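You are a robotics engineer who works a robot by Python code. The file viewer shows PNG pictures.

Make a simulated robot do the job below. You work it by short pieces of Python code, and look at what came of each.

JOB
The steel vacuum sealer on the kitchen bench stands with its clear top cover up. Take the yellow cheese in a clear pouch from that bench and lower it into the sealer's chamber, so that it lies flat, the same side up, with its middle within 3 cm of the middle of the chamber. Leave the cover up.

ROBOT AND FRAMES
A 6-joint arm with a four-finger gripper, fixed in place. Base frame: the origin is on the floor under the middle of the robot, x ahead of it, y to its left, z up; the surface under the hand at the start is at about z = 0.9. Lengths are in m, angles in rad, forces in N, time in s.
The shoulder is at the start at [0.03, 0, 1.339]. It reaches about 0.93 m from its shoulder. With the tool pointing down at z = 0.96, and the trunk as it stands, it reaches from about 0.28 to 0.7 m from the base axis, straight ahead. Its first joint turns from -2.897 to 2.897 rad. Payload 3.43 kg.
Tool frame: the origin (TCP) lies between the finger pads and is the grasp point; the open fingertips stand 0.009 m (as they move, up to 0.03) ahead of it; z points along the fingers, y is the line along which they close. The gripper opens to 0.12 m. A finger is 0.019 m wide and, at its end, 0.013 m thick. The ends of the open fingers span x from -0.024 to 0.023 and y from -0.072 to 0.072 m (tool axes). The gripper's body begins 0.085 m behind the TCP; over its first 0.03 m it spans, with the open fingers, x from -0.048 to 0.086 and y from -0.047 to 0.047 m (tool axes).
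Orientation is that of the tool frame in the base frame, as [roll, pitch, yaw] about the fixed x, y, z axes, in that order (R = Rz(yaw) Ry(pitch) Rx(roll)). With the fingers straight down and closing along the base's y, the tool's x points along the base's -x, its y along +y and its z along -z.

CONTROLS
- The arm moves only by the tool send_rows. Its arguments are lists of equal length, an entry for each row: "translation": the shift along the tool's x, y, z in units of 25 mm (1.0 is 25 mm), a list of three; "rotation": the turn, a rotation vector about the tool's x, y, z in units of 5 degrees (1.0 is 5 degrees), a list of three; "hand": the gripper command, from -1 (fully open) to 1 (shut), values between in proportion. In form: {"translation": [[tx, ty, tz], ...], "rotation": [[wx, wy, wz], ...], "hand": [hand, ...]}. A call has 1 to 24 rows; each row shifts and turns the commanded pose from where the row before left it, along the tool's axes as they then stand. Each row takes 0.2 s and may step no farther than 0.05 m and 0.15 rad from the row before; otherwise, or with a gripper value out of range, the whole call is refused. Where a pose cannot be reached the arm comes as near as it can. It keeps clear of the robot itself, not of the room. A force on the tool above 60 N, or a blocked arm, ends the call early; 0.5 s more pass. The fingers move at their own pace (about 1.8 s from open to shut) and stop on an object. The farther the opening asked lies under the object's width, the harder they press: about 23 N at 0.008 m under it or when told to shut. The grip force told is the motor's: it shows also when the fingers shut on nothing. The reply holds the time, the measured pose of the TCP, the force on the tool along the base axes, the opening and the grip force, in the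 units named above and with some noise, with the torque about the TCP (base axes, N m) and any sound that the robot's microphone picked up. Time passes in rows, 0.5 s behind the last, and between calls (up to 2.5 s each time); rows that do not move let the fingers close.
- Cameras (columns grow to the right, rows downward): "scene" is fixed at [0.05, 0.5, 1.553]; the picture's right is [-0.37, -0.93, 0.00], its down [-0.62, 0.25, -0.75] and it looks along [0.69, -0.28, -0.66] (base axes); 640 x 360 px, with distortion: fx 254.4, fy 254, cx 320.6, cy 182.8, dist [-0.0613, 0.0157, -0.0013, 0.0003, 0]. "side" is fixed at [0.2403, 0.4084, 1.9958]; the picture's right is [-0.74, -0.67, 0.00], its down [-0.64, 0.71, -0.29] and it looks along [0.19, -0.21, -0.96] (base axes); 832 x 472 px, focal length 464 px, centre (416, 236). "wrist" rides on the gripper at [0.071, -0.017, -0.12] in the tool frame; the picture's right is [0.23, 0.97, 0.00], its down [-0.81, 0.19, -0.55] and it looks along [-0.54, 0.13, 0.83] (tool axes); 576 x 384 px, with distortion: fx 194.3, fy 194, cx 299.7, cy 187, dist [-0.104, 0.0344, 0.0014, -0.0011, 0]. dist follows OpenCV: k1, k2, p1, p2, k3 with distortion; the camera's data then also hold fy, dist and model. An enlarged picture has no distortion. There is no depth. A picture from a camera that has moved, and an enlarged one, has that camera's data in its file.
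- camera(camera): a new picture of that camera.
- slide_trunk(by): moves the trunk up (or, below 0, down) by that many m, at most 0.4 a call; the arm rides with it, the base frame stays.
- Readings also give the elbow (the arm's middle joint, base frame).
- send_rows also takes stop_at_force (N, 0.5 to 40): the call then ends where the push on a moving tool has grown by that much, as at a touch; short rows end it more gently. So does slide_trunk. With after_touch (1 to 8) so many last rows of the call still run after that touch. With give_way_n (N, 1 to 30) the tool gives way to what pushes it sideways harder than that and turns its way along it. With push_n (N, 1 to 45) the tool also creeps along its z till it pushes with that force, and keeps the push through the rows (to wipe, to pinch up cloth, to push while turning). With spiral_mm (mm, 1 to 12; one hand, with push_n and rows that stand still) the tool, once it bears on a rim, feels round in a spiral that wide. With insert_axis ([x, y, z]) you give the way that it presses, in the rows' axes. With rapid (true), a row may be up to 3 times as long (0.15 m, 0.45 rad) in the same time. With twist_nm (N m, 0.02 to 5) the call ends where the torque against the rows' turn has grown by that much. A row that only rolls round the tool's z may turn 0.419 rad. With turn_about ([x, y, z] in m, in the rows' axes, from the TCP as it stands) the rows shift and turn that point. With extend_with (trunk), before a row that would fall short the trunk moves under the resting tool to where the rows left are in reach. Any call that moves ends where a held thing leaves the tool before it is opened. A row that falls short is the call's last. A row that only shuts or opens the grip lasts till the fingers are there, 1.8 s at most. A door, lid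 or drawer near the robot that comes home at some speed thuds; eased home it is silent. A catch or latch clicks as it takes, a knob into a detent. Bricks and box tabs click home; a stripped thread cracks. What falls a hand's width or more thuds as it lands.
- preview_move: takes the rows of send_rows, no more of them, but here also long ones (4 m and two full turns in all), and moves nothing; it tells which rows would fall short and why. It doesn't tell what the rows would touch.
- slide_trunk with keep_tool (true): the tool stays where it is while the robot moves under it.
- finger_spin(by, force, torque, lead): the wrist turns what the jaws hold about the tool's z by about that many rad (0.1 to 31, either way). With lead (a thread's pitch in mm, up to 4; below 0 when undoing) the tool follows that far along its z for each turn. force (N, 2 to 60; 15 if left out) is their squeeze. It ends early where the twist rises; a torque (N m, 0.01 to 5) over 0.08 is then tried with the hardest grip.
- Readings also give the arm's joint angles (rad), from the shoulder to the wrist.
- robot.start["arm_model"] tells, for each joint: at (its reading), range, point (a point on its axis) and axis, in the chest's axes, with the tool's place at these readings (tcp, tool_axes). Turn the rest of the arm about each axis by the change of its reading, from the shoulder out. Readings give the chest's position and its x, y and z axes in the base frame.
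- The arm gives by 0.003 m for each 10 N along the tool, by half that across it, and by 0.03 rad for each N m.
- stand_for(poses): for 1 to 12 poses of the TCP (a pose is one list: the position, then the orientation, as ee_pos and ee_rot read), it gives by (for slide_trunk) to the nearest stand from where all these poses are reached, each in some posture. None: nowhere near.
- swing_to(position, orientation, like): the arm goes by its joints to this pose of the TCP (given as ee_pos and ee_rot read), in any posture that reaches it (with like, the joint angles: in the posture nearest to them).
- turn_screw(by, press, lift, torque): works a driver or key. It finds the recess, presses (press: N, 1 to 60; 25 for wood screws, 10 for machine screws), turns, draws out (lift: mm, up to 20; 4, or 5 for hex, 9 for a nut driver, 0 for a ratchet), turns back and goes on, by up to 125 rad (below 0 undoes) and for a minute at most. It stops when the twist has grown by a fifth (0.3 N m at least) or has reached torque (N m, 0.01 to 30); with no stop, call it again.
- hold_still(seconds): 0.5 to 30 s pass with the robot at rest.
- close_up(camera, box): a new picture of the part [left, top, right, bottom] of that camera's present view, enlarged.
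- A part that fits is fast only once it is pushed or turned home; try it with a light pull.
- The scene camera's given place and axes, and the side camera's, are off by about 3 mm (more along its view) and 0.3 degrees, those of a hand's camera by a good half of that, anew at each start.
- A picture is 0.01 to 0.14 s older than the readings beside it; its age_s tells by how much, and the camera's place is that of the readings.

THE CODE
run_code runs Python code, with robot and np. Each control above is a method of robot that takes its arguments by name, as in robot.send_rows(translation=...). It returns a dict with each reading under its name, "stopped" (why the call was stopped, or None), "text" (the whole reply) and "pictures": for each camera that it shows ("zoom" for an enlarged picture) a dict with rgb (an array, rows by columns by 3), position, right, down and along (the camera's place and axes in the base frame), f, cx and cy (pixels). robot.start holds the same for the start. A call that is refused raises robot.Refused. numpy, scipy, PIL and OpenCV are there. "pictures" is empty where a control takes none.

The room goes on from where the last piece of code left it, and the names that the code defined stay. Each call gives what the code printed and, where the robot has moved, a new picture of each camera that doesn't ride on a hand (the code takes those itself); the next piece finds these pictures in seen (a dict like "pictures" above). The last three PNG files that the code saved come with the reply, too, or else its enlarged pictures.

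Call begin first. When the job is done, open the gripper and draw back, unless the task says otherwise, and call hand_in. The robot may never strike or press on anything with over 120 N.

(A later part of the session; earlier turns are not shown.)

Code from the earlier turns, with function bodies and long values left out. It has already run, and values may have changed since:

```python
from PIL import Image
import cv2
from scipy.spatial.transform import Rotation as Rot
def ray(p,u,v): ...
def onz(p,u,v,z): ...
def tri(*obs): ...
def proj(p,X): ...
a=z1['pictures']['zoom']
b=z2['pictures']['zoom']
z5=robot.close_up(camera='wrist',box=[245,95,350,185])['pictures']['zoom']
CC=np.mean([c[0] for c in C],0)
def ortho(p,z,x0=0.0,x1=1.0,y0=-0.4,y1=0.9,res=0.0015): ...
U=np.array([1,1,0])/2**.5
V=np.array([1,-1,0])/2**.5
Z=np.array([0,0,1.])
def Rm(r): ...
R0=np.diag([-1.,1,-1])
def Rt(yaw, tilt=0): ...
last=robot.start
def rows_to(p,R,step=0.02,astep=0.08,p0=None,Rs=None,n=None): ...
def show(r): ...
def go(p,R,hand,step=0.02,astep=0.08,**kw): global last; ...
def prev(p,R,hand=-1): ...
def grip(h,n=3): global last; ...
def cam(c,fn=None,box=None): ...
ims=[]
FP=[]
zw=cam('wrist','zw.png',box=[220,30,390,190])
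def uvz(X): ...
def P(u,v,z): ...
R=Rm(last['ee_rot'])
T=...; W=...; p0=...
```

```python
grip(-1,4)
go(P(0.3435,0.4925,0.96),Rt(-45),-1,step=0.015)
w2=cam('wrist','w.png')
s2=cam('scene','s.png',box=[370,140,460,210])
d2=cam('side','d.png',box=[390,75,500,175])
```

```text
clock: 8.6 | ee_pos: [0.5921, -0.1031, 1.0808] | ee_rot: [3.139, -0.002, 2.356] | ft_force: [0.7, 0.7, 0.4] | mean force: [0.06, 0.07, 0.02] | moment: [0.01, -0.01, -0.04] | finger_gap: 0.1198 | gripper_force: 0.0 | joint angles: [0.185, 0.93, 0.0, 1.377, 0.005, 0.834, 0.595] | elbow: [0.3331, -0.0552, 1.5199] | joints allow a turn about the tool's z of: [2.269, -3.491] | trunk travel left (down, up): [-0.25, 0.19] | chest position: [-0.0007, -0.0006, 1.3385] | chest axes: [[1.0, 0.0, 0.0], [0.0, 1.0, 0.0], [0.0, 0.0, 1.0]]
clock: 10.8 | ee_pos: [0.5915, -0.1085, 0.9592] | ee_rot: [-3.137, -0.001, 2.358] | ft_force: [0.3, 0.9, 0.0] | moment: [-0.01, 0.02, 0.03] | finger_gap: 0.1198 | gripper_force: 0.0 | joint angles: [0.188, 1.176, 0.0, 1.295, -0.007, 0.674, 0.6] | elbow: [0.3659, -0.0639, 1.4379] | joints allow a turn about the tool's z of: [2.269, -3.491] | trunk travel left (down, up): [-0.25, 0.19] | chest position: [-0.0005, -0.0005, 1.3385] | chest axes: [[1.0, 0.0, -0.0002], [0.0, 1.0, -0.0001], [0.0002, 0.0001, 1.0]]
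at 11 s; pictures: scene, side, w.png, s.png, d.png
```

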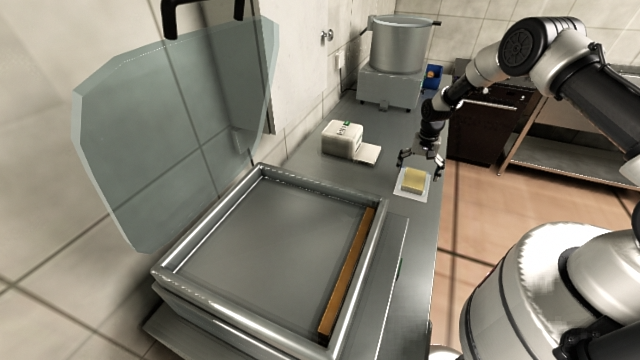

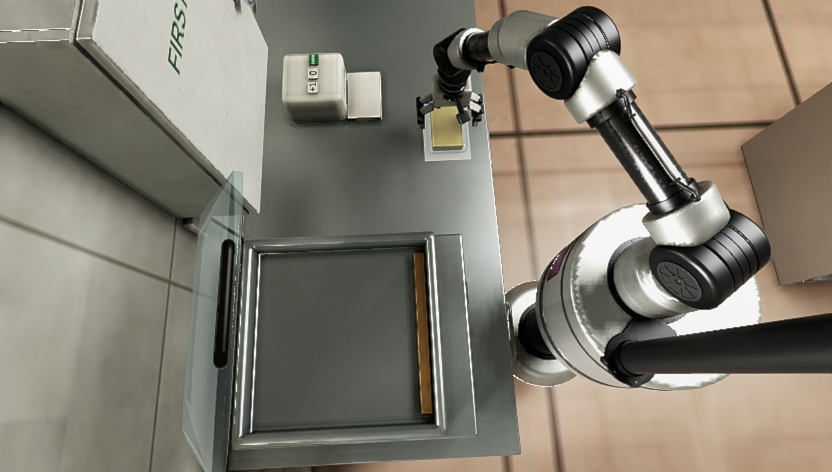

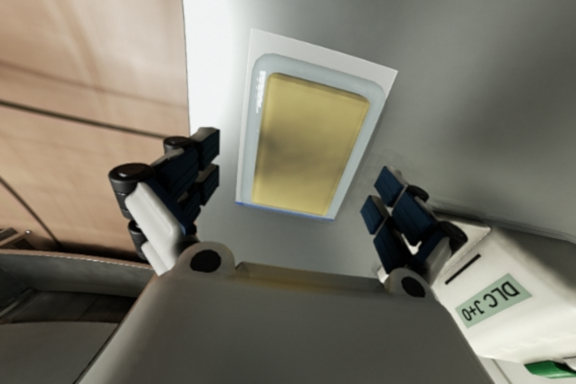

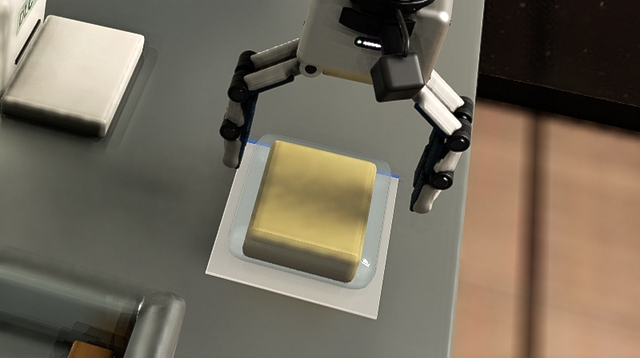

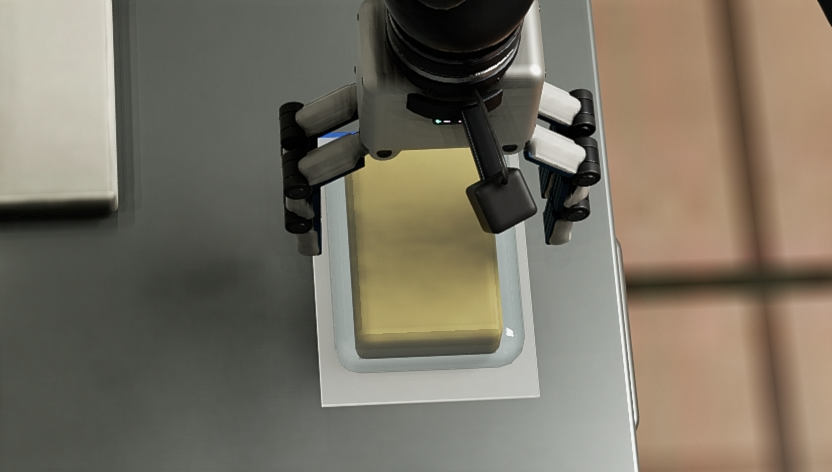

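```python
q=np.array([uvz(onz(w2,*c,0.928)) for c in [(273,74),(367,99),(323,213),(252,202)]]);print(q,q.mean(0))
q=np.array([uvz(onz(w2,*c,0.90)) for c in [(251,29),(398,71),(333,221),(235,203)]]);print(q,q.mean(0))
go(P(0.3435,0.4925,0.929),Rt(-45),-1,step=0.008,stop_at_force=6)
grip(-0.8,3)
grip(-0.55,3)
w3=cam('wrist','w.png')
s3=cam('scene','s.png',box=[370,140,460,210])
```

```text
[[0.3067 0.4338 0.928 ]
 [0.3772 0.4335 0.928 ]
 [0.3779 0.5476 0.928 ]
 [0.3046 0.5505 0.928 ]] [0.3416 0.4913 0.928 ]
[[0.2819 0.4086 0.9   ]
 [0.4036 0.4076 0.9   ]
 [0.4042 0.5803 0.9   ]
 [0.2812 0.5803 0.9   ]] [0.3427 0.4942 0.9   ]
clock: 12.6 | ee_pos: [0.5921, -0.1037, 0.9285] | ee_rot: [3.134, 0.003, 2.359] | ft_force: [0.2, 0.5, 0.2] | moment: [-0.02, 0.01, -0.02] | finger_gap: 0.1198 | gripper_force: 0.1 | joint angles: [0.183, 1.239, 0.0, 1.269, 0.005, 0.625, 0.597] | elbow: [0.3722, -0.0644, 1.417] | joints allow a turn about the tool's z of: [2.269, -3.491] | trunk travel left (down, up): [-0.25, 0.19] | chest position: [-0.0008, -0.0007, 1.3386] | chest axes: [[1.0, 0.0, 0.0001], [0.0, 1.0, 0.0001], [-0.0001, -0.0001, 1.0]]
clock: 13.5 | ee_pos: [0.5921, -0.1036, 0.9285] | ee_rot: [3.134, 0.003, 2.359] | ft_force: [-0.2, 0.4, 0.3] | mean force: [0.04, -0.06, 0.01] | moment: [0.02, -0.01, 0.01] | finger_gap: 0.1081 | gripper_force: 0.1 | joint angles: [0.183, 1.239, 0.0, 1.271, 0.005, 0.625, 0.597] | elbow: [0.3722, -0.0644, 1.417] | joints allow a turn about the tool's z of: [2.269, -3.491] | trunk travel left (down, up): [-0.25, 0.19] | chest position: [-0.0007, -0.0006, 1.3385] | chest axes: [[1.0, 0.0, 0.0], [0.0, 1.0, 0.0], [0.0, 0.0, 1.0]]
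clock: 14.7 | ee_pos: [0.5921, -0.1036, 0.9285] | ee_rot: [3.134, 0.003, 2.359] | ft_force: [-0.1, 0.1, 0.2] | mean force: [-0.2, -0.21, -0.34] | moment: [0.02, -0.01, 0.01] | finger_gap: 0.0928 | gripper_force: 0.1 | joint angles: [0.183, 1.239, 0.0, 1.271, 0.005, 0.625, 0.597] | elbow: [0.3722, -0.0644, 1.417] | joints allow a turn about the tool's z of: [2.269, -3.491] | trunk travel left (down, up): [-0.25, 0.19] | chest position: [-0.0007, -0.0006, 1.3385] | chest axes: [[1.0, 0.0, 0.0], [0.0, 1.0, 0.0], [0.0, 0.0, 1.0]]
at 15 s; pictures: scene, side, w.png, s.png
```

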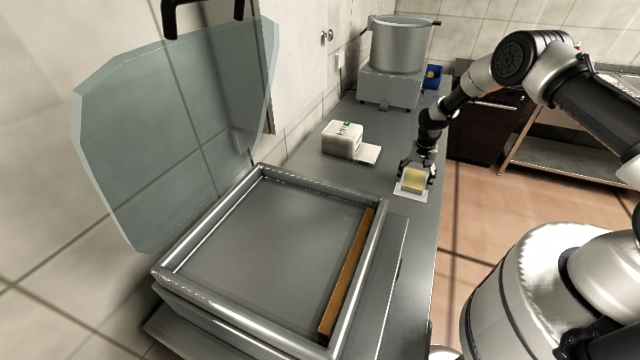

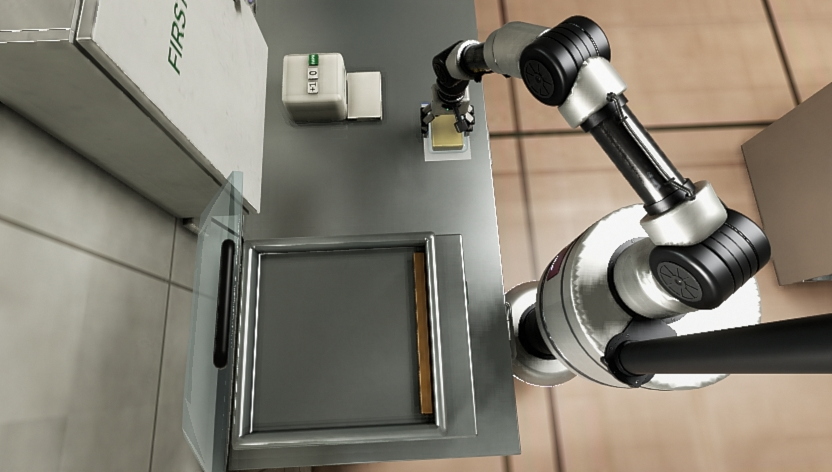

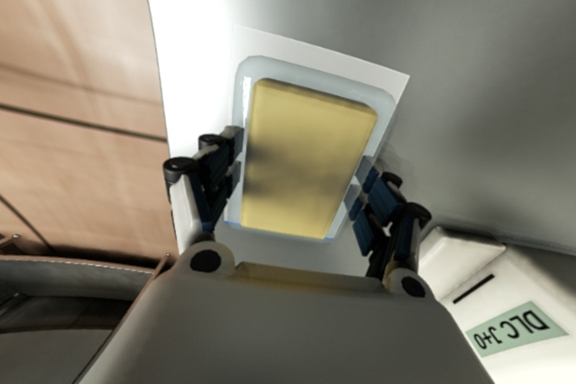

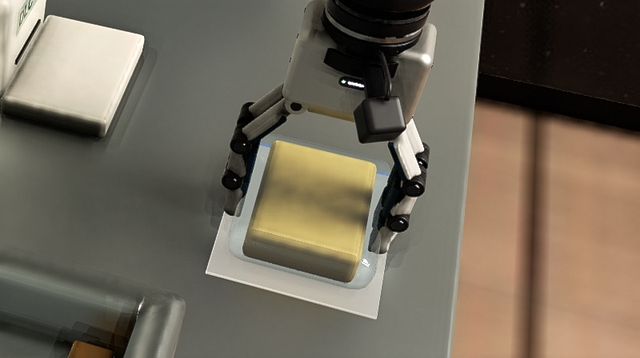

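```python
go(P(0.3428,0.4925,0.929),Rt(-45),-0.55)
grip(-0.36,3)
grip(-0.22,3)
grip(-0.12,3)
w3=cam('wrist','w.png')
s3=cam('scene','s.png',box=[370,140,460,210])
```

```text
clock: 15.3 | ee_pos: [0.5905, -0.1065, 0.9311] | ee_rot: [-3.138, -0.003, 2.358] | ft_force: [0.3, -0.7, -0.2] | moment: [0.0, 0.03, 0.02] | finger_gap: 0.0928 | gripper_force: 0.0 | joint angles: [0.187, 1.241, 0.0, 1.26, -0.007, 0.644, 0.604] | elbow: [0.3721, -0.0648, 1.419] | joints allow a turn about the tool's z of: [2.269, -3.491] | trunk travel left (down, up): [-0.25, 0.19] | chest position: [-0.0007, -0.0007, 1.3386] | chest axes: [[1.0, 0.0, 0.0], [0.0, 1.0, 0.0001], [0.0, -0.0001, 1.0]]
clock: 16.2 | ee_pos: [0.59, -0.1063, 0.931] | ee_rot: [-3.135, -0.001, 2.352] | ft_force: [0.3, 0.2, -0.1] | mean force: [-0.07, 0.38, -0.12] | moment: [-0.02, 0.05, 0.01] | finger_gap: 0.0821 | gripper_force: 0.0 | joint angles: [0.185, 1.241, 0.0, 1.262, -0.007, 0.642, 0.607] | elbow: [0.3721, -0.0648, 1.419] | joints allow a turn about the tool's z of: [2.269, -3.491] | trunk travel left (down, up): [-0.25, 0.19] | chest position: [-0.0007, -0.0006, 1.3385] | chest axes: [[1.0, 0.0, 0.0], [0.0, 1.0, 0.0], [0.0, 0.0, 1.0]]
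clock: 17.2 | ee_pos: [0.5893, -0.1063, 0.9311] | ee_rot: [-3.135, -0.001, 2.352] | ft_force: [0.2, -0.6, 2.3] | mean force: [-0.39, -0.24, 1.36] | moment: [-0.05, 0.06, 0.0] | finger_gap: 0.0748 | gripper_force: 4.7 | joint angles: [0.185, 1.241, 0.0, 1.262, -0.007, 0.644, 0.607] | elbow: [0.3719, -0.0664, 1.4207] | joints allow a turn about the tool's z of: [2.269, -3.491] | trunk travel left (down, up): [-0.25, 0.19] | chest position: [-0.0009, -0.0006, 1.3386] | chest axes: [[1.0, 0.0, 0.0002], [0.0, 1.0, 0.0], [-0.0002, 0.0, 1.0]]
clock: 18.5 | ee_pos: [0.5892, -0.1064, 0.9313] | ee_rot: [-3.135, 0.001, 2.352] | ft_force: [-0.1, -0.5, 1.9] | mean force: [-0.24, -0.1, 2.95] | moment: [-0.02, 0.13, 0.04] | finger_gap: 0.0711 | gripper_force: 9.4 | joint angles: [0.187, 1.239, 0.0, 1.262, -0.007, 0.644, 0.609] | elbow: [0.3719, -0.0664, 1.4207] | joints allow a turn about the tool's z of: [2.269, -3.491] | trunk travel left (down, up): [-0.25, 0.19] | chest position: [-0.0009, -0.0006, 1.3385] | chest axes: [[1.0, 0.0, 0.0002], [0.0, 1.0, 0.0], [-0.0002, 0.0, 1.0]]
at 19 s; pictures: scene, side, w.png, s.png
```

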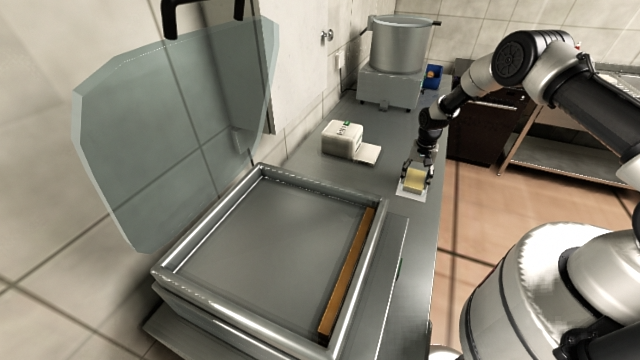

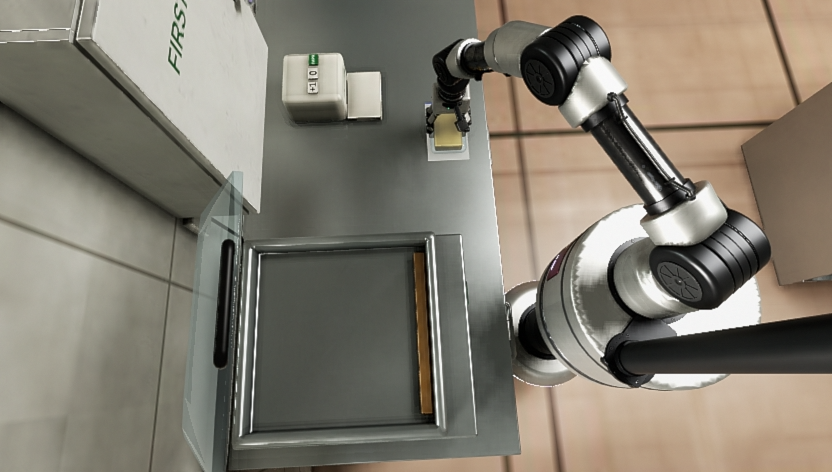

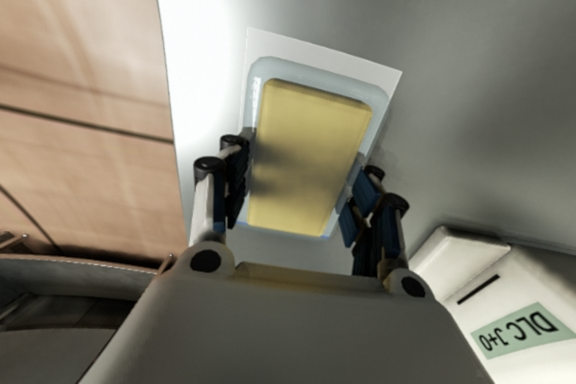

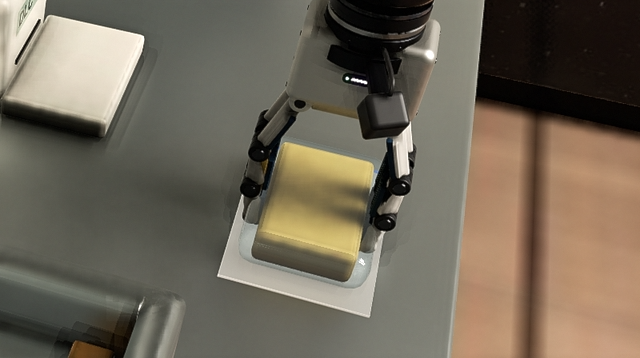

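```python
H=-0.12
p=np.array(last['ee_pos']);print(uvz(p))
go(p+Z*0.022,Rm(last['ee_rot']),H,step=0.004)
last=robot.hold_still(seconds=1.5);print(last['text'].replace('\n',' | '))
w4=cam('wrist','w.png')
s4=cam('scene','s.png',box=[370,140,460,210])
```

```text
[0.3414 0.4919 0.9313]
clock: 20.2 | ee_pos: [0.5891, -0.1068, 0.9531] | ee_rot: [-3.135, -0.001, 2.352] | ft_force: [0.4, -0.2, -2.2] | moment: [0.01, -0.01, 0.01] | finger_gap: 0.0708 | gripper_force: 10.6 | joint angles: [0.187, 1.185, 0.0, 1.302, -0.007, 0.658, 0.607] | elbow: [0.3651, -0.0644, 1.4371] | joints allow a turn about the tool's z of: [2.269, -3.491] | trunk travel left (down, up): [-0.25, 0.19] | chest position: [-0.0004, -0.0006, 1.3385] | chest axes: [[1.0, 0.0, -0.0003], [0.0, 1.0, 0.0], [0.0003, 0.0, 1.0]]
clock: 21.7 | ee_pos: [0.5892, -0.1067, 0.9531] | ee_rot: [-3.135, -0.001, 2.352] | ft_force: [0.0, -0.6, -3.6] | mean force: [0.17, 0.25, -2.71] | moment: [0.0, 0.03, -0.01] | finger_gap: 0.0708 | gripper_force: 9.8 | joint angles: [0.187, 1.185, 0.0, 1.302, -0.007, 0.658, 0.607] | elbow: [0.3645, -0.0637, 1.438] | trunk travel left (down, up): [-0.25, 0.19] | chest position: [-0.0005, -0.0006, 1.3385] | chest axes: [[1.0, 0.0, -0.0002], [0.0, 1.0, 0.0], [0.0002, 0.0, 1.0]]
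at 22 s; pictures: scene, side, w.png, s.png
```

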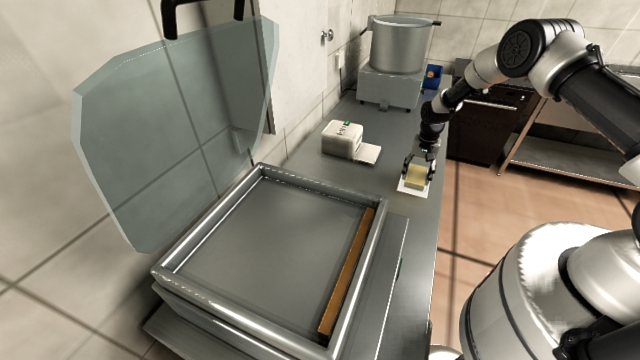

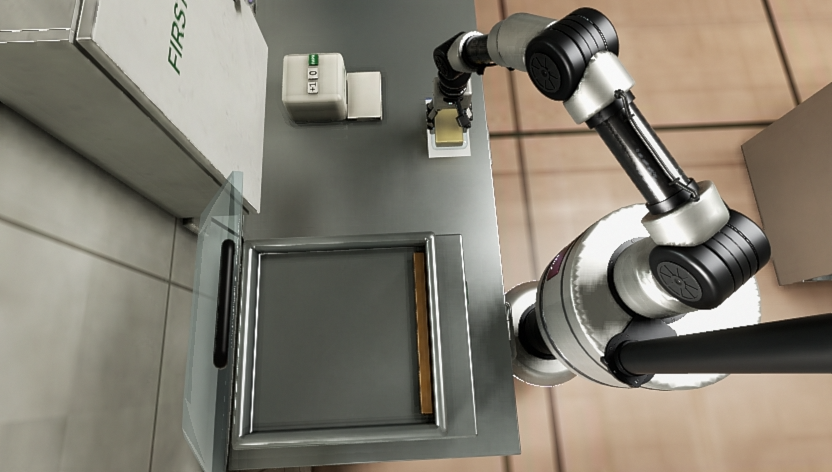

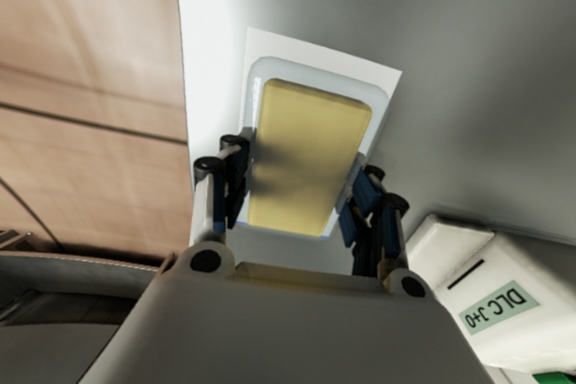

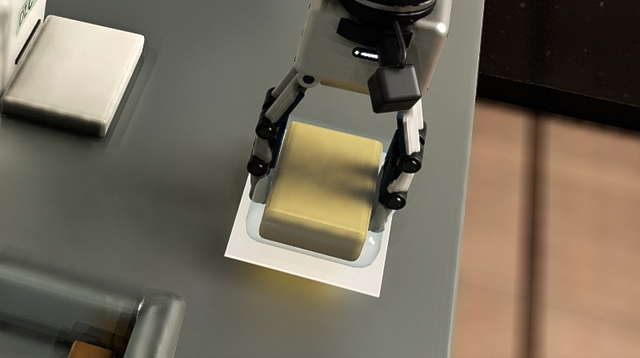

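```python
RG=Rt(-45)
go(P(0.37,0.47,1.19),RG,H,step=0.014)
go(P(0.47,0.27,1.195),RG,H,step=0.016)
w5=cam('wrist','w.png')
print(uvz(last['ee_pos']))
```

```text
clock: 24.0 | ee_pos: [0.5918, -0.0919, 1.0538] | ee_rot: [-3.135, -0.001, 2.352] | ft_force: [0.4, 0.2, 0.5] | moment: [0.03, -0.01, 0.01] | finger_gap: 0.0661 | gripper_force: 0.1 | joint angles: [0.161, 0.972, 0.0, 1.384, -0.005, 0.789, 0.632] | elbow: [0.3388, -0.0479, 1.5079] | joints allow a turn about the tool's z of: [2.269, -3.665] | trunk travel left (down, up): [-0.25, 0.19] | chest position: [-0.0002, -0.0008, 1.3385] | chest axes: [[1.0, 0.0, -0.0004], [0.0, 1.0, 0.0001], [0.0004, -0.0001, 1.0]] | heard: thud | stopped in row 10: the held thing left the tool; the commanded pose is now the measured one
clock: 27.9 | ee_pos: [0.5231, 0.1406, 1.1992] | ee_rot: [3.14, 0.001, 2.352] | ft_force: [0.3, -0.2, 0.0] | moment: [-0.03, -0.01, -0.02] | finger_gap: 0.0661 | gripper_force: 0.1 | joint angles: [-0.279, 0.592, 0.0, 1.62, 0.002, 0.929, 1.068] | elbow: [0.2504, 0.0631, 1.6096] | joints allow a turn about the tool's z of: [1.92, -4.014] | trunk travel left (down, up): [-0.25, 0.19] | chest position: [-0.0011, -0.0006, 1.3386] | chest axes: [[1.0, 0.0, 0.0003], [0.0, 1.0, 0.0], [-0.0003, 0.0, 1.0]]
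[0.4693 0.2705 1.1992]
at 28 s; pictures: scene, side, w.png
```

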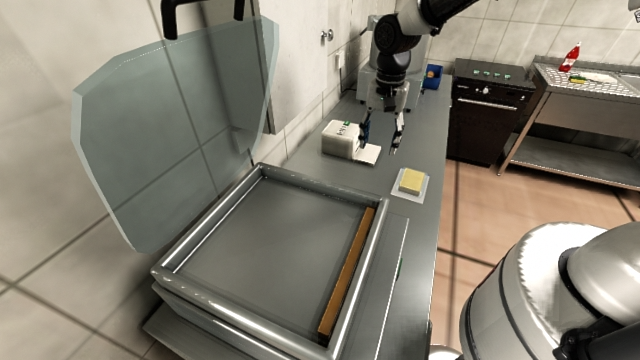

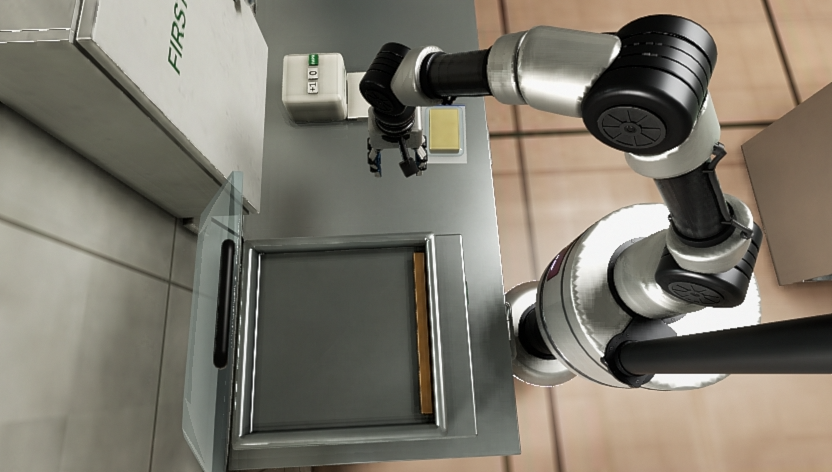

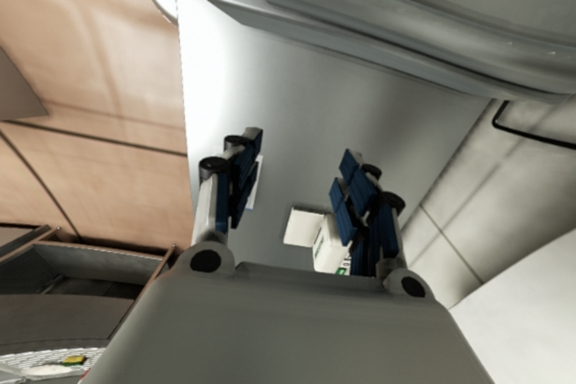

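```python
go(P(0.352,0.485,1.10),RG,-1,step=0.02)
go(P(0.352,0.485,1.04),RG,-1,step=0.015)
w6=cam('wrist','w.png')
s6=cam('scene','s.png',box=[370,150,460,215])
d6=cam('side','d.png',box=[390,85,500,175])
```

```text
clock: 31.2 | ee_pos: [0.5918, -0.0928, 1.0981] | ee_rot: [-3.137, -0.005, 2.364] | ft_force: [0.2, 0.2, 1.2] | moment: [-0.03, -0.02, -0.02] | finger_gap: 0.1196 | gripper_force: 0.0 | joint angles: [0.162, 0.897, 0.0, 1.388, -0.002, 0.862, 0.618] | elbow: [0.3273, -0.0472, 1.5326] | joints allow a turn about the tool's z of: [2.269, -3.491] | trunk travel left (down, up): [-0.25, 0.19] | chest position: [-0.0009, -0.0003, 1.3386] | chest axes: [[1.0, 0.0, 0.0001], [0.0, 1.0, -0.0002], [-0.0001, 0.0002, 1.0]]
clock: 32.5 | ee_pos: [0.5926, -0.0931, 1.0401] | ee_rot: [-3.141, 0.007, 2.352] | ft_force: [0.5, 0.6, -0.8] | moment: [-0.01, 0.01, -0.01] | finger_gap: 0.1196 | gripper_force: 0.0 | joint angles: [0.161, 1.0, 0.0, 1.379, -0.007, 0.759, 0.632] | elbow: [0.3417, -0.051, 1.4991] | joints allow a turn about the tool's z of: [2.269, -3.491] | trunk travel left (down, up): [-0.25, 0.19] | chest position: [-0.0007, -0.0006, 1.3386] | chest axes: [[1.0, 0.0, 0.0], [0.0, 1.0, 0.0], [0.0, 0.0, 1.0]]
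at 33 s; pictures: scene, side, w.png, s.png, d.png
```

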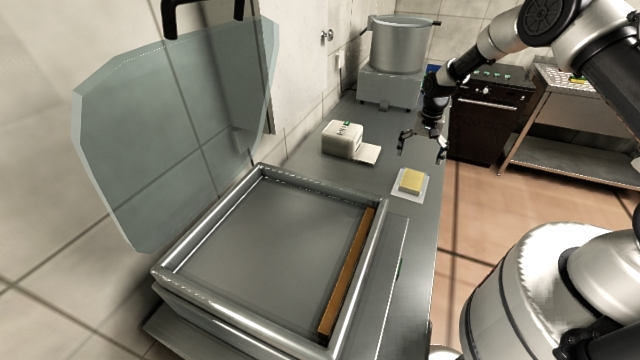

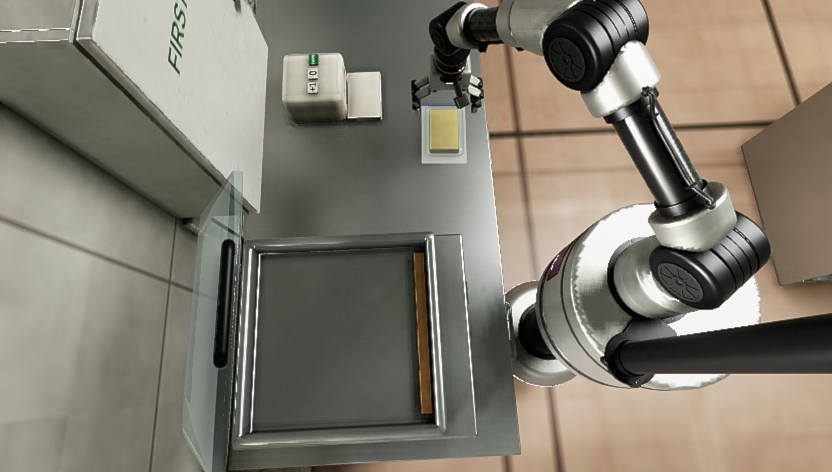

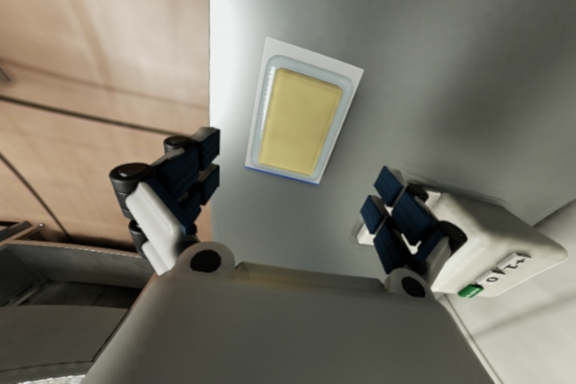

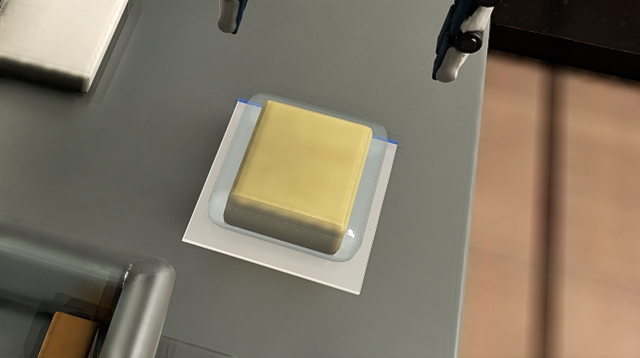

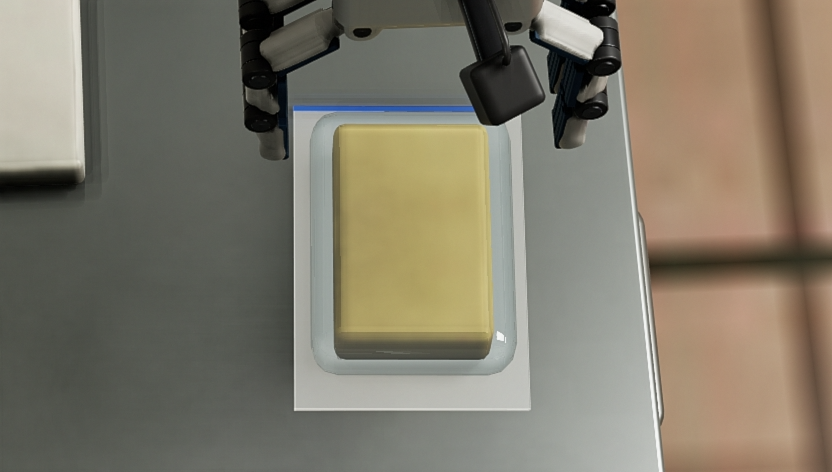

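```python
q=np.array([uvz(onz(w6,*c,0.90)) for c in [(266,37),(364,69),(318,184),(245,167)]]);print(q,q.mean(0))
q2=np.array([uvz(onz(d6,*c,0.90)) for c in [(530,410),(295,410),(293,106),(521,105)]]);print(q2,q2.mean(0))
for qq in(q,q2):
    e=(qq[2]-qq[1])+(qq[3]-qq[0]);print('ang',np.degrees(np.arctan2(e[0],e[1])))
qc=np.array([uvz(onz(w6,*c,0.928)) for c in [(277,69),(343,89),(311,176),(259,165)]]);print(qc,qc.mean(0))
e=(q2[2]-q2[1])+(q2[3]-q2[0]); ang=np.degrees(np.arctan2(e[0],e[1]))
cu,cv_=q.mean(0)[:2]
RG=Rt(-45+ang)
print(RG[:,0]@U,RG[:,0]@V)
go(P(cu,cv_-0.001,0.96),RG,-1,step=0.012)
w7=cam('wrist','w.png')
print(uvz(last['ee_pos']))
```

```text
[[0.2947 0.3973 0.9   ]
 [0.412  0.4016 0.9   ]
 [0.4034 0.5709 0.9   ]
 [0.287  0.5665 0.9   ]] [0.3492 0.4841 0.9   ]
[[0.3024 0.3964 0.9   ]
 [0.418  0.402  0.9   ]
 [0.4101 0.5723 0.9   ]
 [0.2933 0.5672 0.9   ]] [0.3559 0.4845 0.9   ]
ang -2.7531552996757713
ang -2.8469457614258933
[[0.3148 0.4248 0.928 ]
 [0.3887 0.4274 0.928 ]
 [0.383  0.5434 0.928 ]
 [0.3106 0.5427 0.928 ]] [0.3493 0.4846 0.928 ]
0.049668133212144125 -0.9987657766179319
clock: 34.4 | ee_pos: [0.5887, -0.0971, 0.9588] | ee_rot: [3.141, -0.004, 2.304] | ft_force: [1.0, 0.0, -0.2] | moment: [-0.01, 0.0, 0.01] | finger_gap: 0.1196 | gripper_force: 0.1 | joint angles: [0.171, 1.166, 0.0, 1.325, 0.003, 0.651, 0.663] | elbow: [0.3651, -0.0549, 1.4437] | joints allow a turn about the tool's z of: [2.269, -3.665] | trunk travel left (down, up): [-0.25, 0.19] | chest position: [-0.0009, -0.0006, 1.3386] | chest axes: [[1.0, 0.0, 0.0001], [0.0, 1.0, 0.0], [-0.0001, 0.0, 1.0]]
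[0.3476 0.4849 0.9588]
at 34 s; pictures: scene, side, w.png
```

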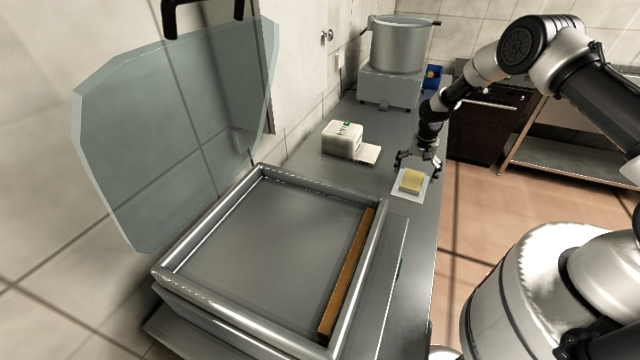

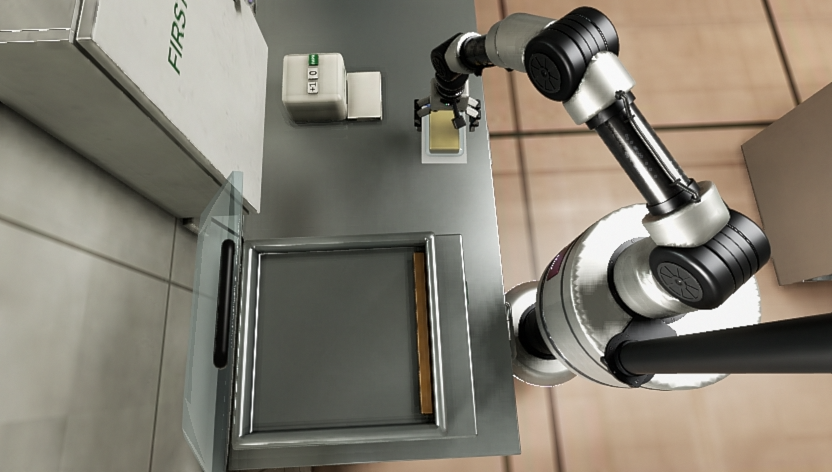

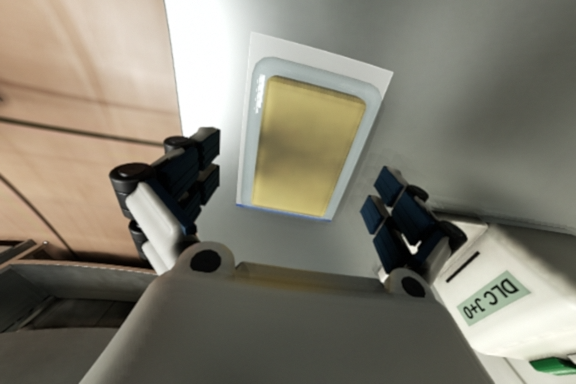

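```python
def brief(r): print(r['clock'],'uvz',uvz(r['ee_pos']),'F',r.get('mean force',r['ft_force']),'M',r['moment'],'gap',r['finger_gap'],'grip',r['gripper_force'],r['stopped'], r.get('heard'))
def grip(h,n=3):
    global last
    last=robot.send_rows(translation=[[0,0,0]]*n,rotation=[[0,0,0]]*n,hand=[h]*n);brief(last);return last
go(P(0.3490,0.4845,0.929),RG,-1,step=0.008,stop_at_force=6)
brief(last)
for h in(-0.55,-0.36,-0.22,-0.12,-0.04):
    grip(h,3)
w8=cam('wrist','w.png')
s8=cam('scene','s.png',box=[370,140,460,210])
```

```text
clock: 36.1 | ee_pos: [0.5885, -0.0933, 0.927] | ee_rot: [3.139, -0.002, 2.307] | ft_force: [0.0, 0.1, 0.2] | moment: [0.03, -0.01, -0.03] | finger_gap: 0.1196 | gripper_force: 0.1 | joint angles: [0.166, 1.239, 0.0, 1.281, 0.003, 0.621, 0.667] | elbow: [0.3711, -0.0562, 1.4189] | joints allow a turn about the tool's z of: [2.269, -3.665] | trunk travel left (down, up): [-0.25, 0.19] | chest position: [-0.0005, -0.0006, 1.3385] | chest axes: [[1.0, 0.0, -0.0001], [0.0, 1.0, 0.0], [0.0001, 0.0, 1.0]]
36.1 uvz [0.3502 0.4821 0.927 ] F [0.0, 0.1, 0.2] M [0.03, -0.01, -0.03] gap 0.1196 grip 0.1 None None
37.2 uvz [0.3502 0.4821 0.927 ] F [0.04, -0.28, 0.26] M [0.01, 0.01, 0.0] gap 0.0925 grip 0.2 None None
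38.4 uvz [0.35   0.4822 0.9273] F [0.18, 0.05, 0.06] M [-0.03, 0.03, 0.01] gap 0.082 grip 0.0 None None
39.6 uvz [0.3495 0.4832 0.9276] F [-0.07, -0.14, 0.76] M [0.0, -0.01, -0.01] gap 0.0748 grip 4.9 None None
40.8 uvz [0.3508 0.4815 0.9291] F [-0.19, 0.26, 2.32] M [0.06, 0.06, -0.01] gap 0.0711 grip 9.2 None None
41.8 uvz [0.3509 0.4815 0.9294] F [0.36, 0.19, 2.96] M [0.01, 0.24, -0.06] gap 0.0695 grip 18.1 None None
at 42 s; pictures: scene, side, w.png, s.png
```

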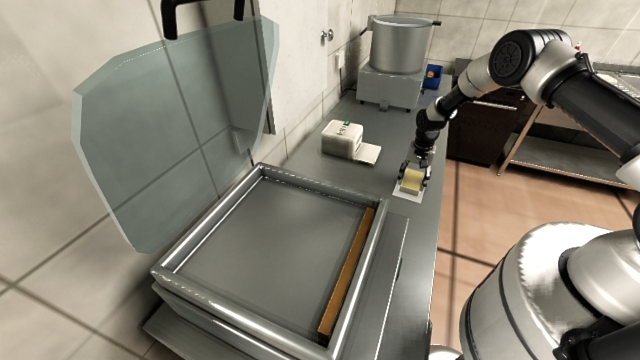

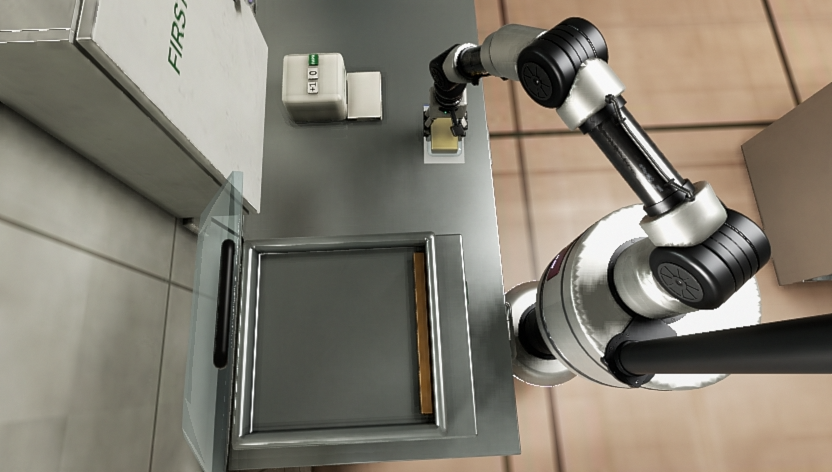

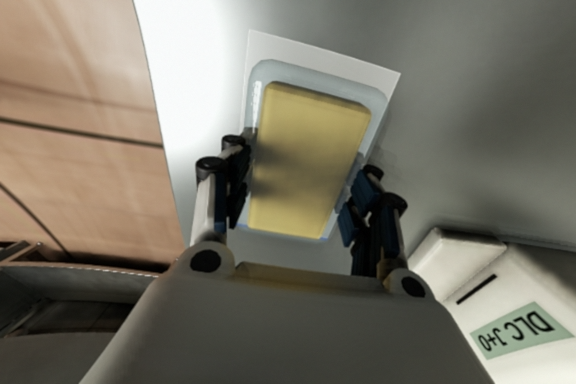

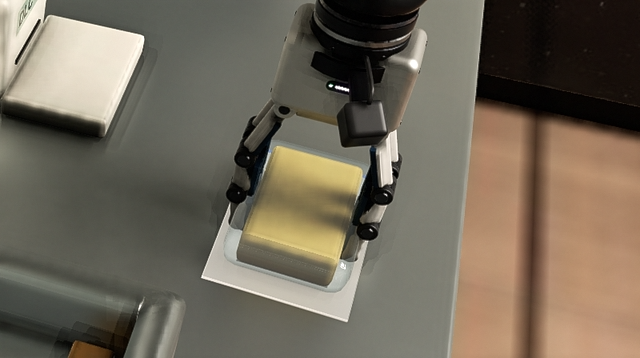

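```python
H=0.06
grip(H,3)
def go(p,R,hand,step=0.02,astep=0.08,**kw):
    global last
    T,W=rows_to(p,R,step,astep)
    for i in range(0,len(T),24):
        last=robot.send_rows(translation=T[i:i+24],rotation=W[i:i+24],hand=[hand]*len(T[i:i+24]),**kw)
        if last['stopped']: break
    brief(last)
    return not last['stopped']
p=np.array(last['ee_pos'])
go(p+Z*0.012,Rm(last['ee_rot']),H,step=0.003)
wa=cam('wrist')
last=robot.hold_still(seconds=4);brief(last)
T=[[0,0,-0.56],[0,0,0],[0,0,0.56],[0,0,0]]*3
last=robot.send_rows(translation=T,rotation=[[0,0,0]]*len(T),hand=[H]*len(T));brief(last)
last=robot.hold_still(seconds=3);brief(last)
wb=cam('wrist')
Image.fromarray(np.hstack([cv2.resize(x['rgb'][10:270,180:420],None,fx=2,fy=2) for x in (w8,wa,wb)])).save('w.png')
s8=cam('scene','s.png',box=[370,140,460,210])
```

```text
42.6 uvz [0.3507 0.4815 0.9295] F [-0.28, -0.15, 4.85] M [-0.16, -0.01, 0.02] gap 0.0687 grip 22.0 None None
44.0 uvz [0.3503 0.4828 0.9401] F [-0.5, -0.2, -1.7] M [-0.02, 0.05, -0.02] gap 0.0684 grip 21.4 None None
48.0 uvz [0.3504 0.483  0.9398] F [0.03, 0.1, -2.87] M [0.0, -0.02, -0.04] gap 0.0684 grip 20.9 None None
50.6 uvz [0.3507 0.4832 0.9439] F [-0.2, 0.2, -2.6] M [-0.01, -0.02, 0.03] gap 0.0684 grip 21.2 None None
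53.6 uvz [0.3508 0.483  0.9438] F [-0.02, -0.02, -3.05] M [0.01, 0.01, 0.0] gap 0.0684 grip 21.3 None None
at 54 s; pictures: scene, side, w.png, s.png
```

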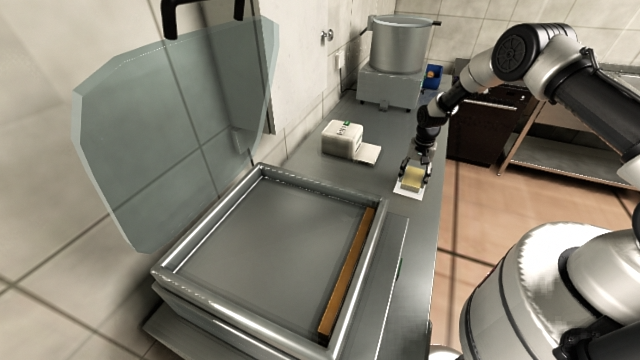

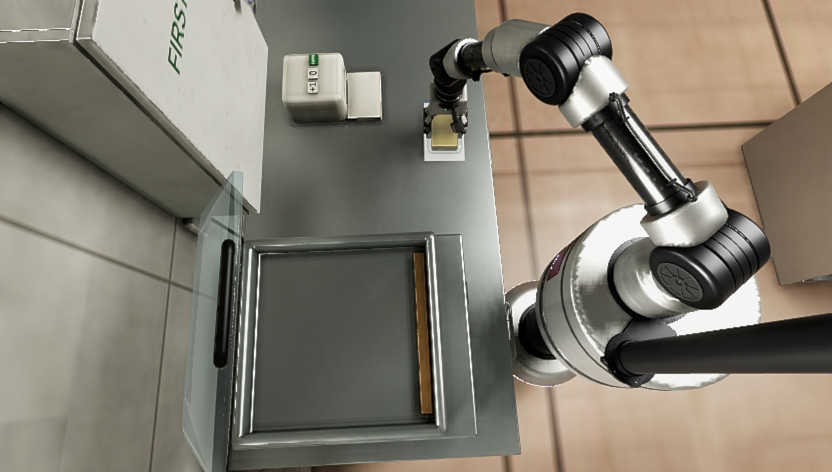

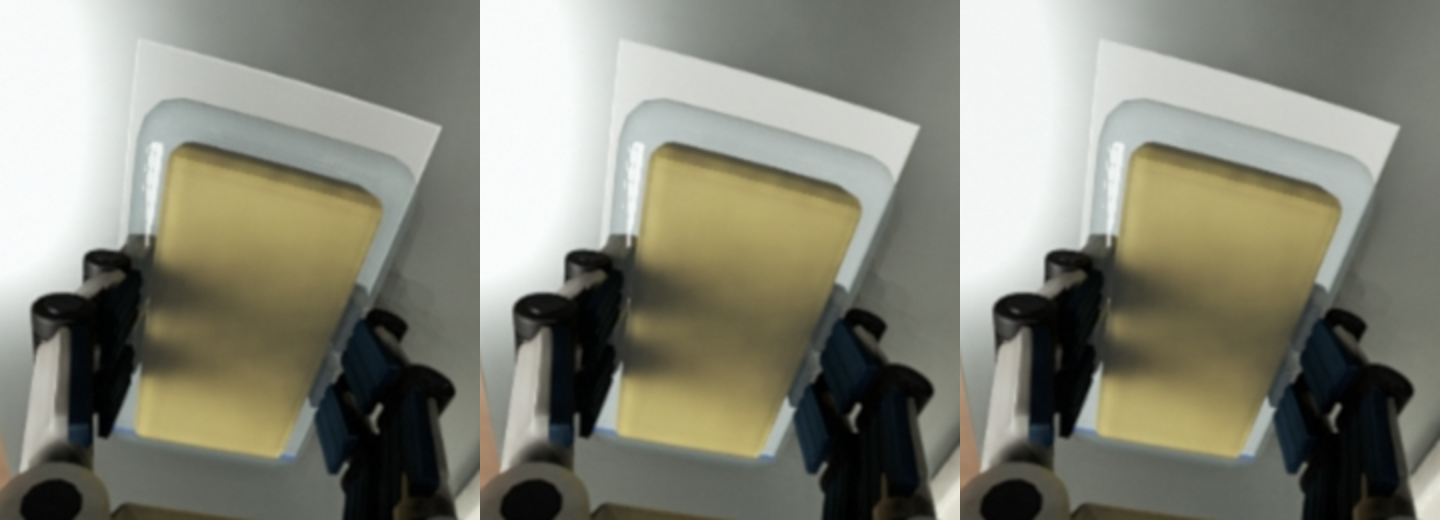

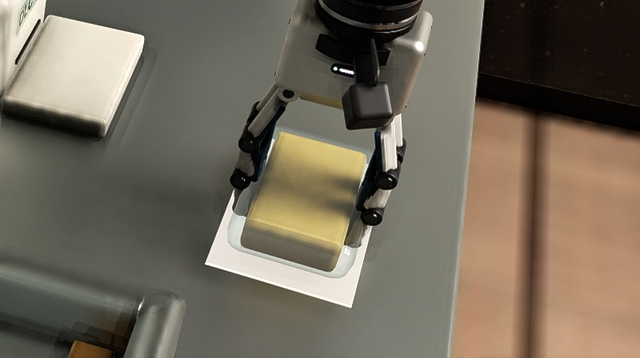

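```python
def ymask(w):
    hsv=cv2.cvtColor(w['rgb'],cv2.COLOR_RGB2HSV)
    m=((hsv[...,0]>18)&(hsv[...,0]<35)&(hsv[...,1]>80)&(hsv[...,2]>90));m[250:]=0;m[:,:225]=0;m[:,400:]=0;m[:50]=0
    ys,xs=np.nonzero(m);return m.sum(),round(xs.mean(),1),round(ys.mean(),1),np.percentile(ys,[0.5,99.5])
print(ymask(wb))
for q in [P(0.365,0.46,1.0),P(0.39,0.42,1.08),P(0.42,0.37,1.18)]:
    ok=go(q,RG,H,step=0.006)
    w=cam('wrist','w.png');print(ymask(w))
    if not ok or last['gripper_force']<15: break
```

```text
(np.int64(11870), np.float64(304.0), np.float64(157.5), array([ 87., 234.]))
56.3 uvz [0.3621 0.46   0.9958] F [-0.4, -0.7, -3.2] M [0.01, 0.03, 0.02] gap 0.0684 grip 21.1 None None
(np.int64(11985), np.float64(304.1), np.float64(157.4), array([ 87., 234.]))
60.2 uvz [0.3915 0.4202 1.0819] F [0.7, 0.4, -2.3] M [-0.01, -0.06, 0.04] gap 0.0684 grip 20.6 None None
(np.int64(12084), np.float64(304.1), np.float64(157.5), array([ 87., 234.]))
64.4 uvz [0.42   0.37   1.1802] F [-0.7, 0.1, -2.8] M [-0.01, -0.02, -0.01] gap 0.0684 grip 21.4 None None
(np.int64(11988), np.float64(304.3), np.float64(157.4), array([ 86., 234.]))
at 64 s; pictures: scene, side, w.png
```

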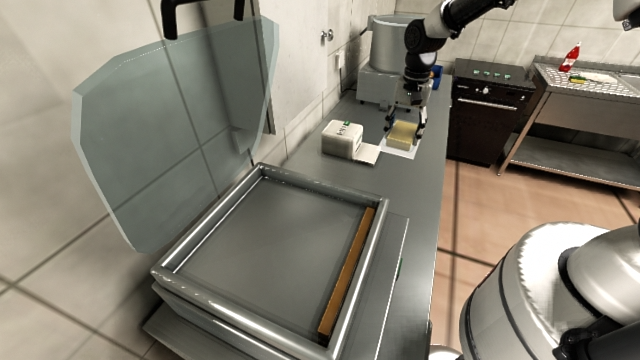

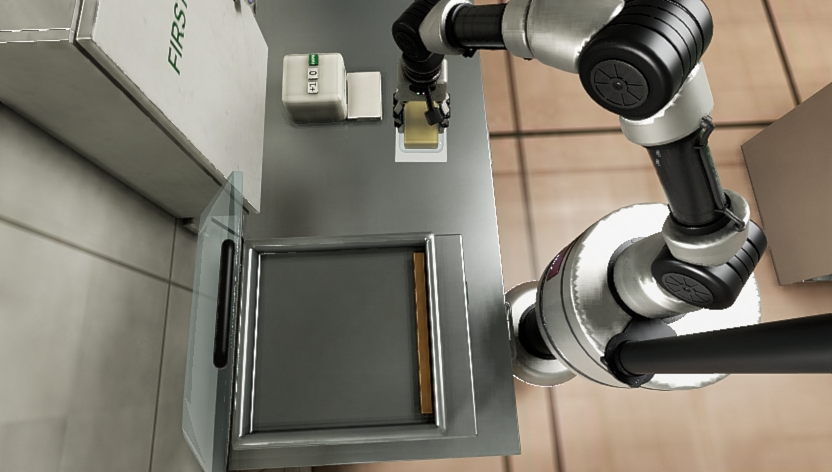

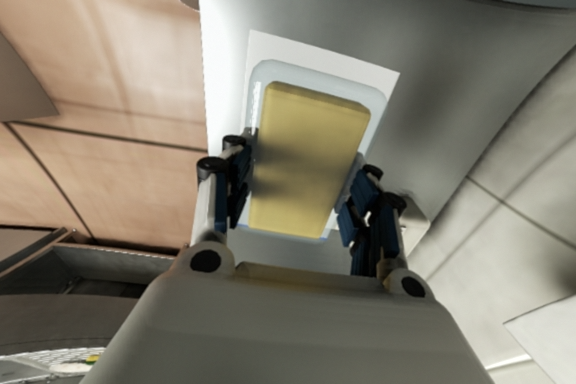

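```python
RP=Rt(-45)
for q in [P(0.48,0.26,1.185),P(0.515,0.11,1.185),P(0.535,-0.037,1.185)]:
    ok=go(q,RP,H,step=0.008)
    w=cam('wrist','w.png');print(ymask(w))
    if not ok or last['gripper_force']<15: break
print(last['text'])
```

```text
67.9 uvz [0.48   0.2604 1.1841] F [-0.8, 0.1, -4.1] M [0.0, 0.01, 0.0] gap 0.0684 grip 21.1 None None
(np.int64(11620), np.float64(304.5), np.float64(157.1), array([ 86., 234.]))
72.3 uvz [0.5161 0.1077 1.1849] F [0.6, 0.8, -2.6] M [-0.02, 0.01, 0.0] gap 0.0684 grip 21.2 None None
(np.int64(10613), np.float64(304.2), np.float64(157.4), array([ 86., 234.]))
76.6 uvz [ 0.5351 -0.0362  1.1842] F [0.1, -0.5, -2.4] M [0.0, 0.0, 0.01] gap 0.0684 grip 20.9 None None
(np.int64(10608), np.float64(304.9), np.float64(156.4), array([ 85., 234.]))
clock: 76.6
ee_pos: [0.3528, 0.404, 1.1842]
ee_rot: [3.14, 0.003, 2.357]
ft_force: [0.1, -0.5, -2.4]
moment: [0.0, 0.0, 0.01]
finger_gap: 0.0684
gripper_force: 20.9
joint angles: [-0.897, 0.621, 0.0, 1.611, -0.005, 0.908, 1.686]
elbow: [0.1797, 0.1869, 1.606]
joints allow a turn about the tool's z of: [1.222, -4.712]
trunk travel left (down, up): [-0.25, 0.19]
chest position: [-0.0004, -0.0004, 1.3385]
chest axes: [[1.0, 0.0, -0.0002], [0.0, 1.0, -0.0001], [0.0002, 0.0001, 1.0]]
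at 77 s; pictures: scene, side, w.png
```

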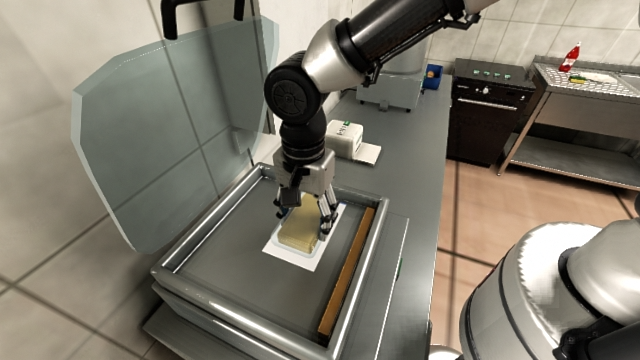

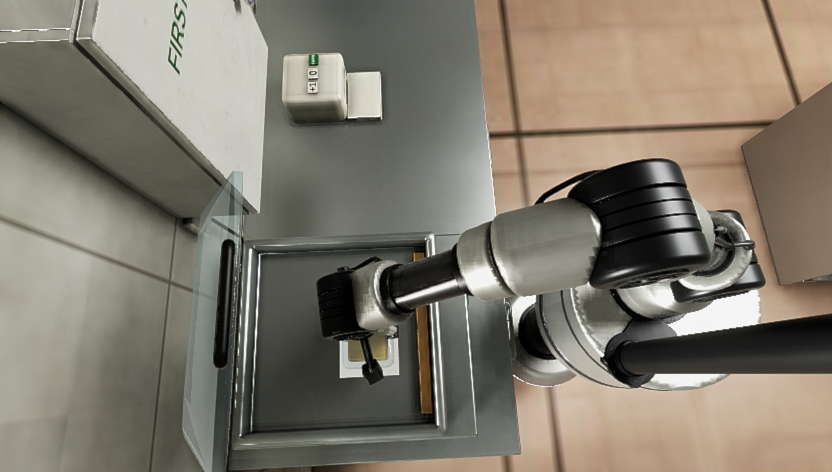

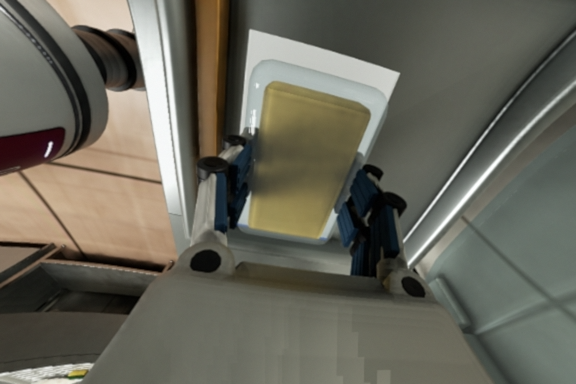

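```python
ok=go(P(0.562,-0.040,1.14),RP,H,step=0.005,stop_at_force=5)
if ok: ok=go(P(0.596,-0.040,1.13),RP,H,step=0.004,stop_at_force=5)
w=cam('wrist','w.png');print(ymask(w))
s9=cam('scene','s.png',box=[130,60,430,330])
```

```text
79.3 uvz [ 0.5629 -0.0378  1.1419] F [1.2, -0.2, -3.1] M [0.0, 0.01, -0.01] gap 0.0684 grip 21.0 None None
81.5 uvz [ 0.5947 -0.0407  1.1295] F [0.5, 0.4, -2.8] M [-0.01, 0.03, -0.06] gap 0.0684 grip 20.9 None None
(np.int64(10193), np.float64(306.5), np.float64(157.6), array([ 86., 234.]))
at 82 s; pictures: scene, side, w.png, s.png
```

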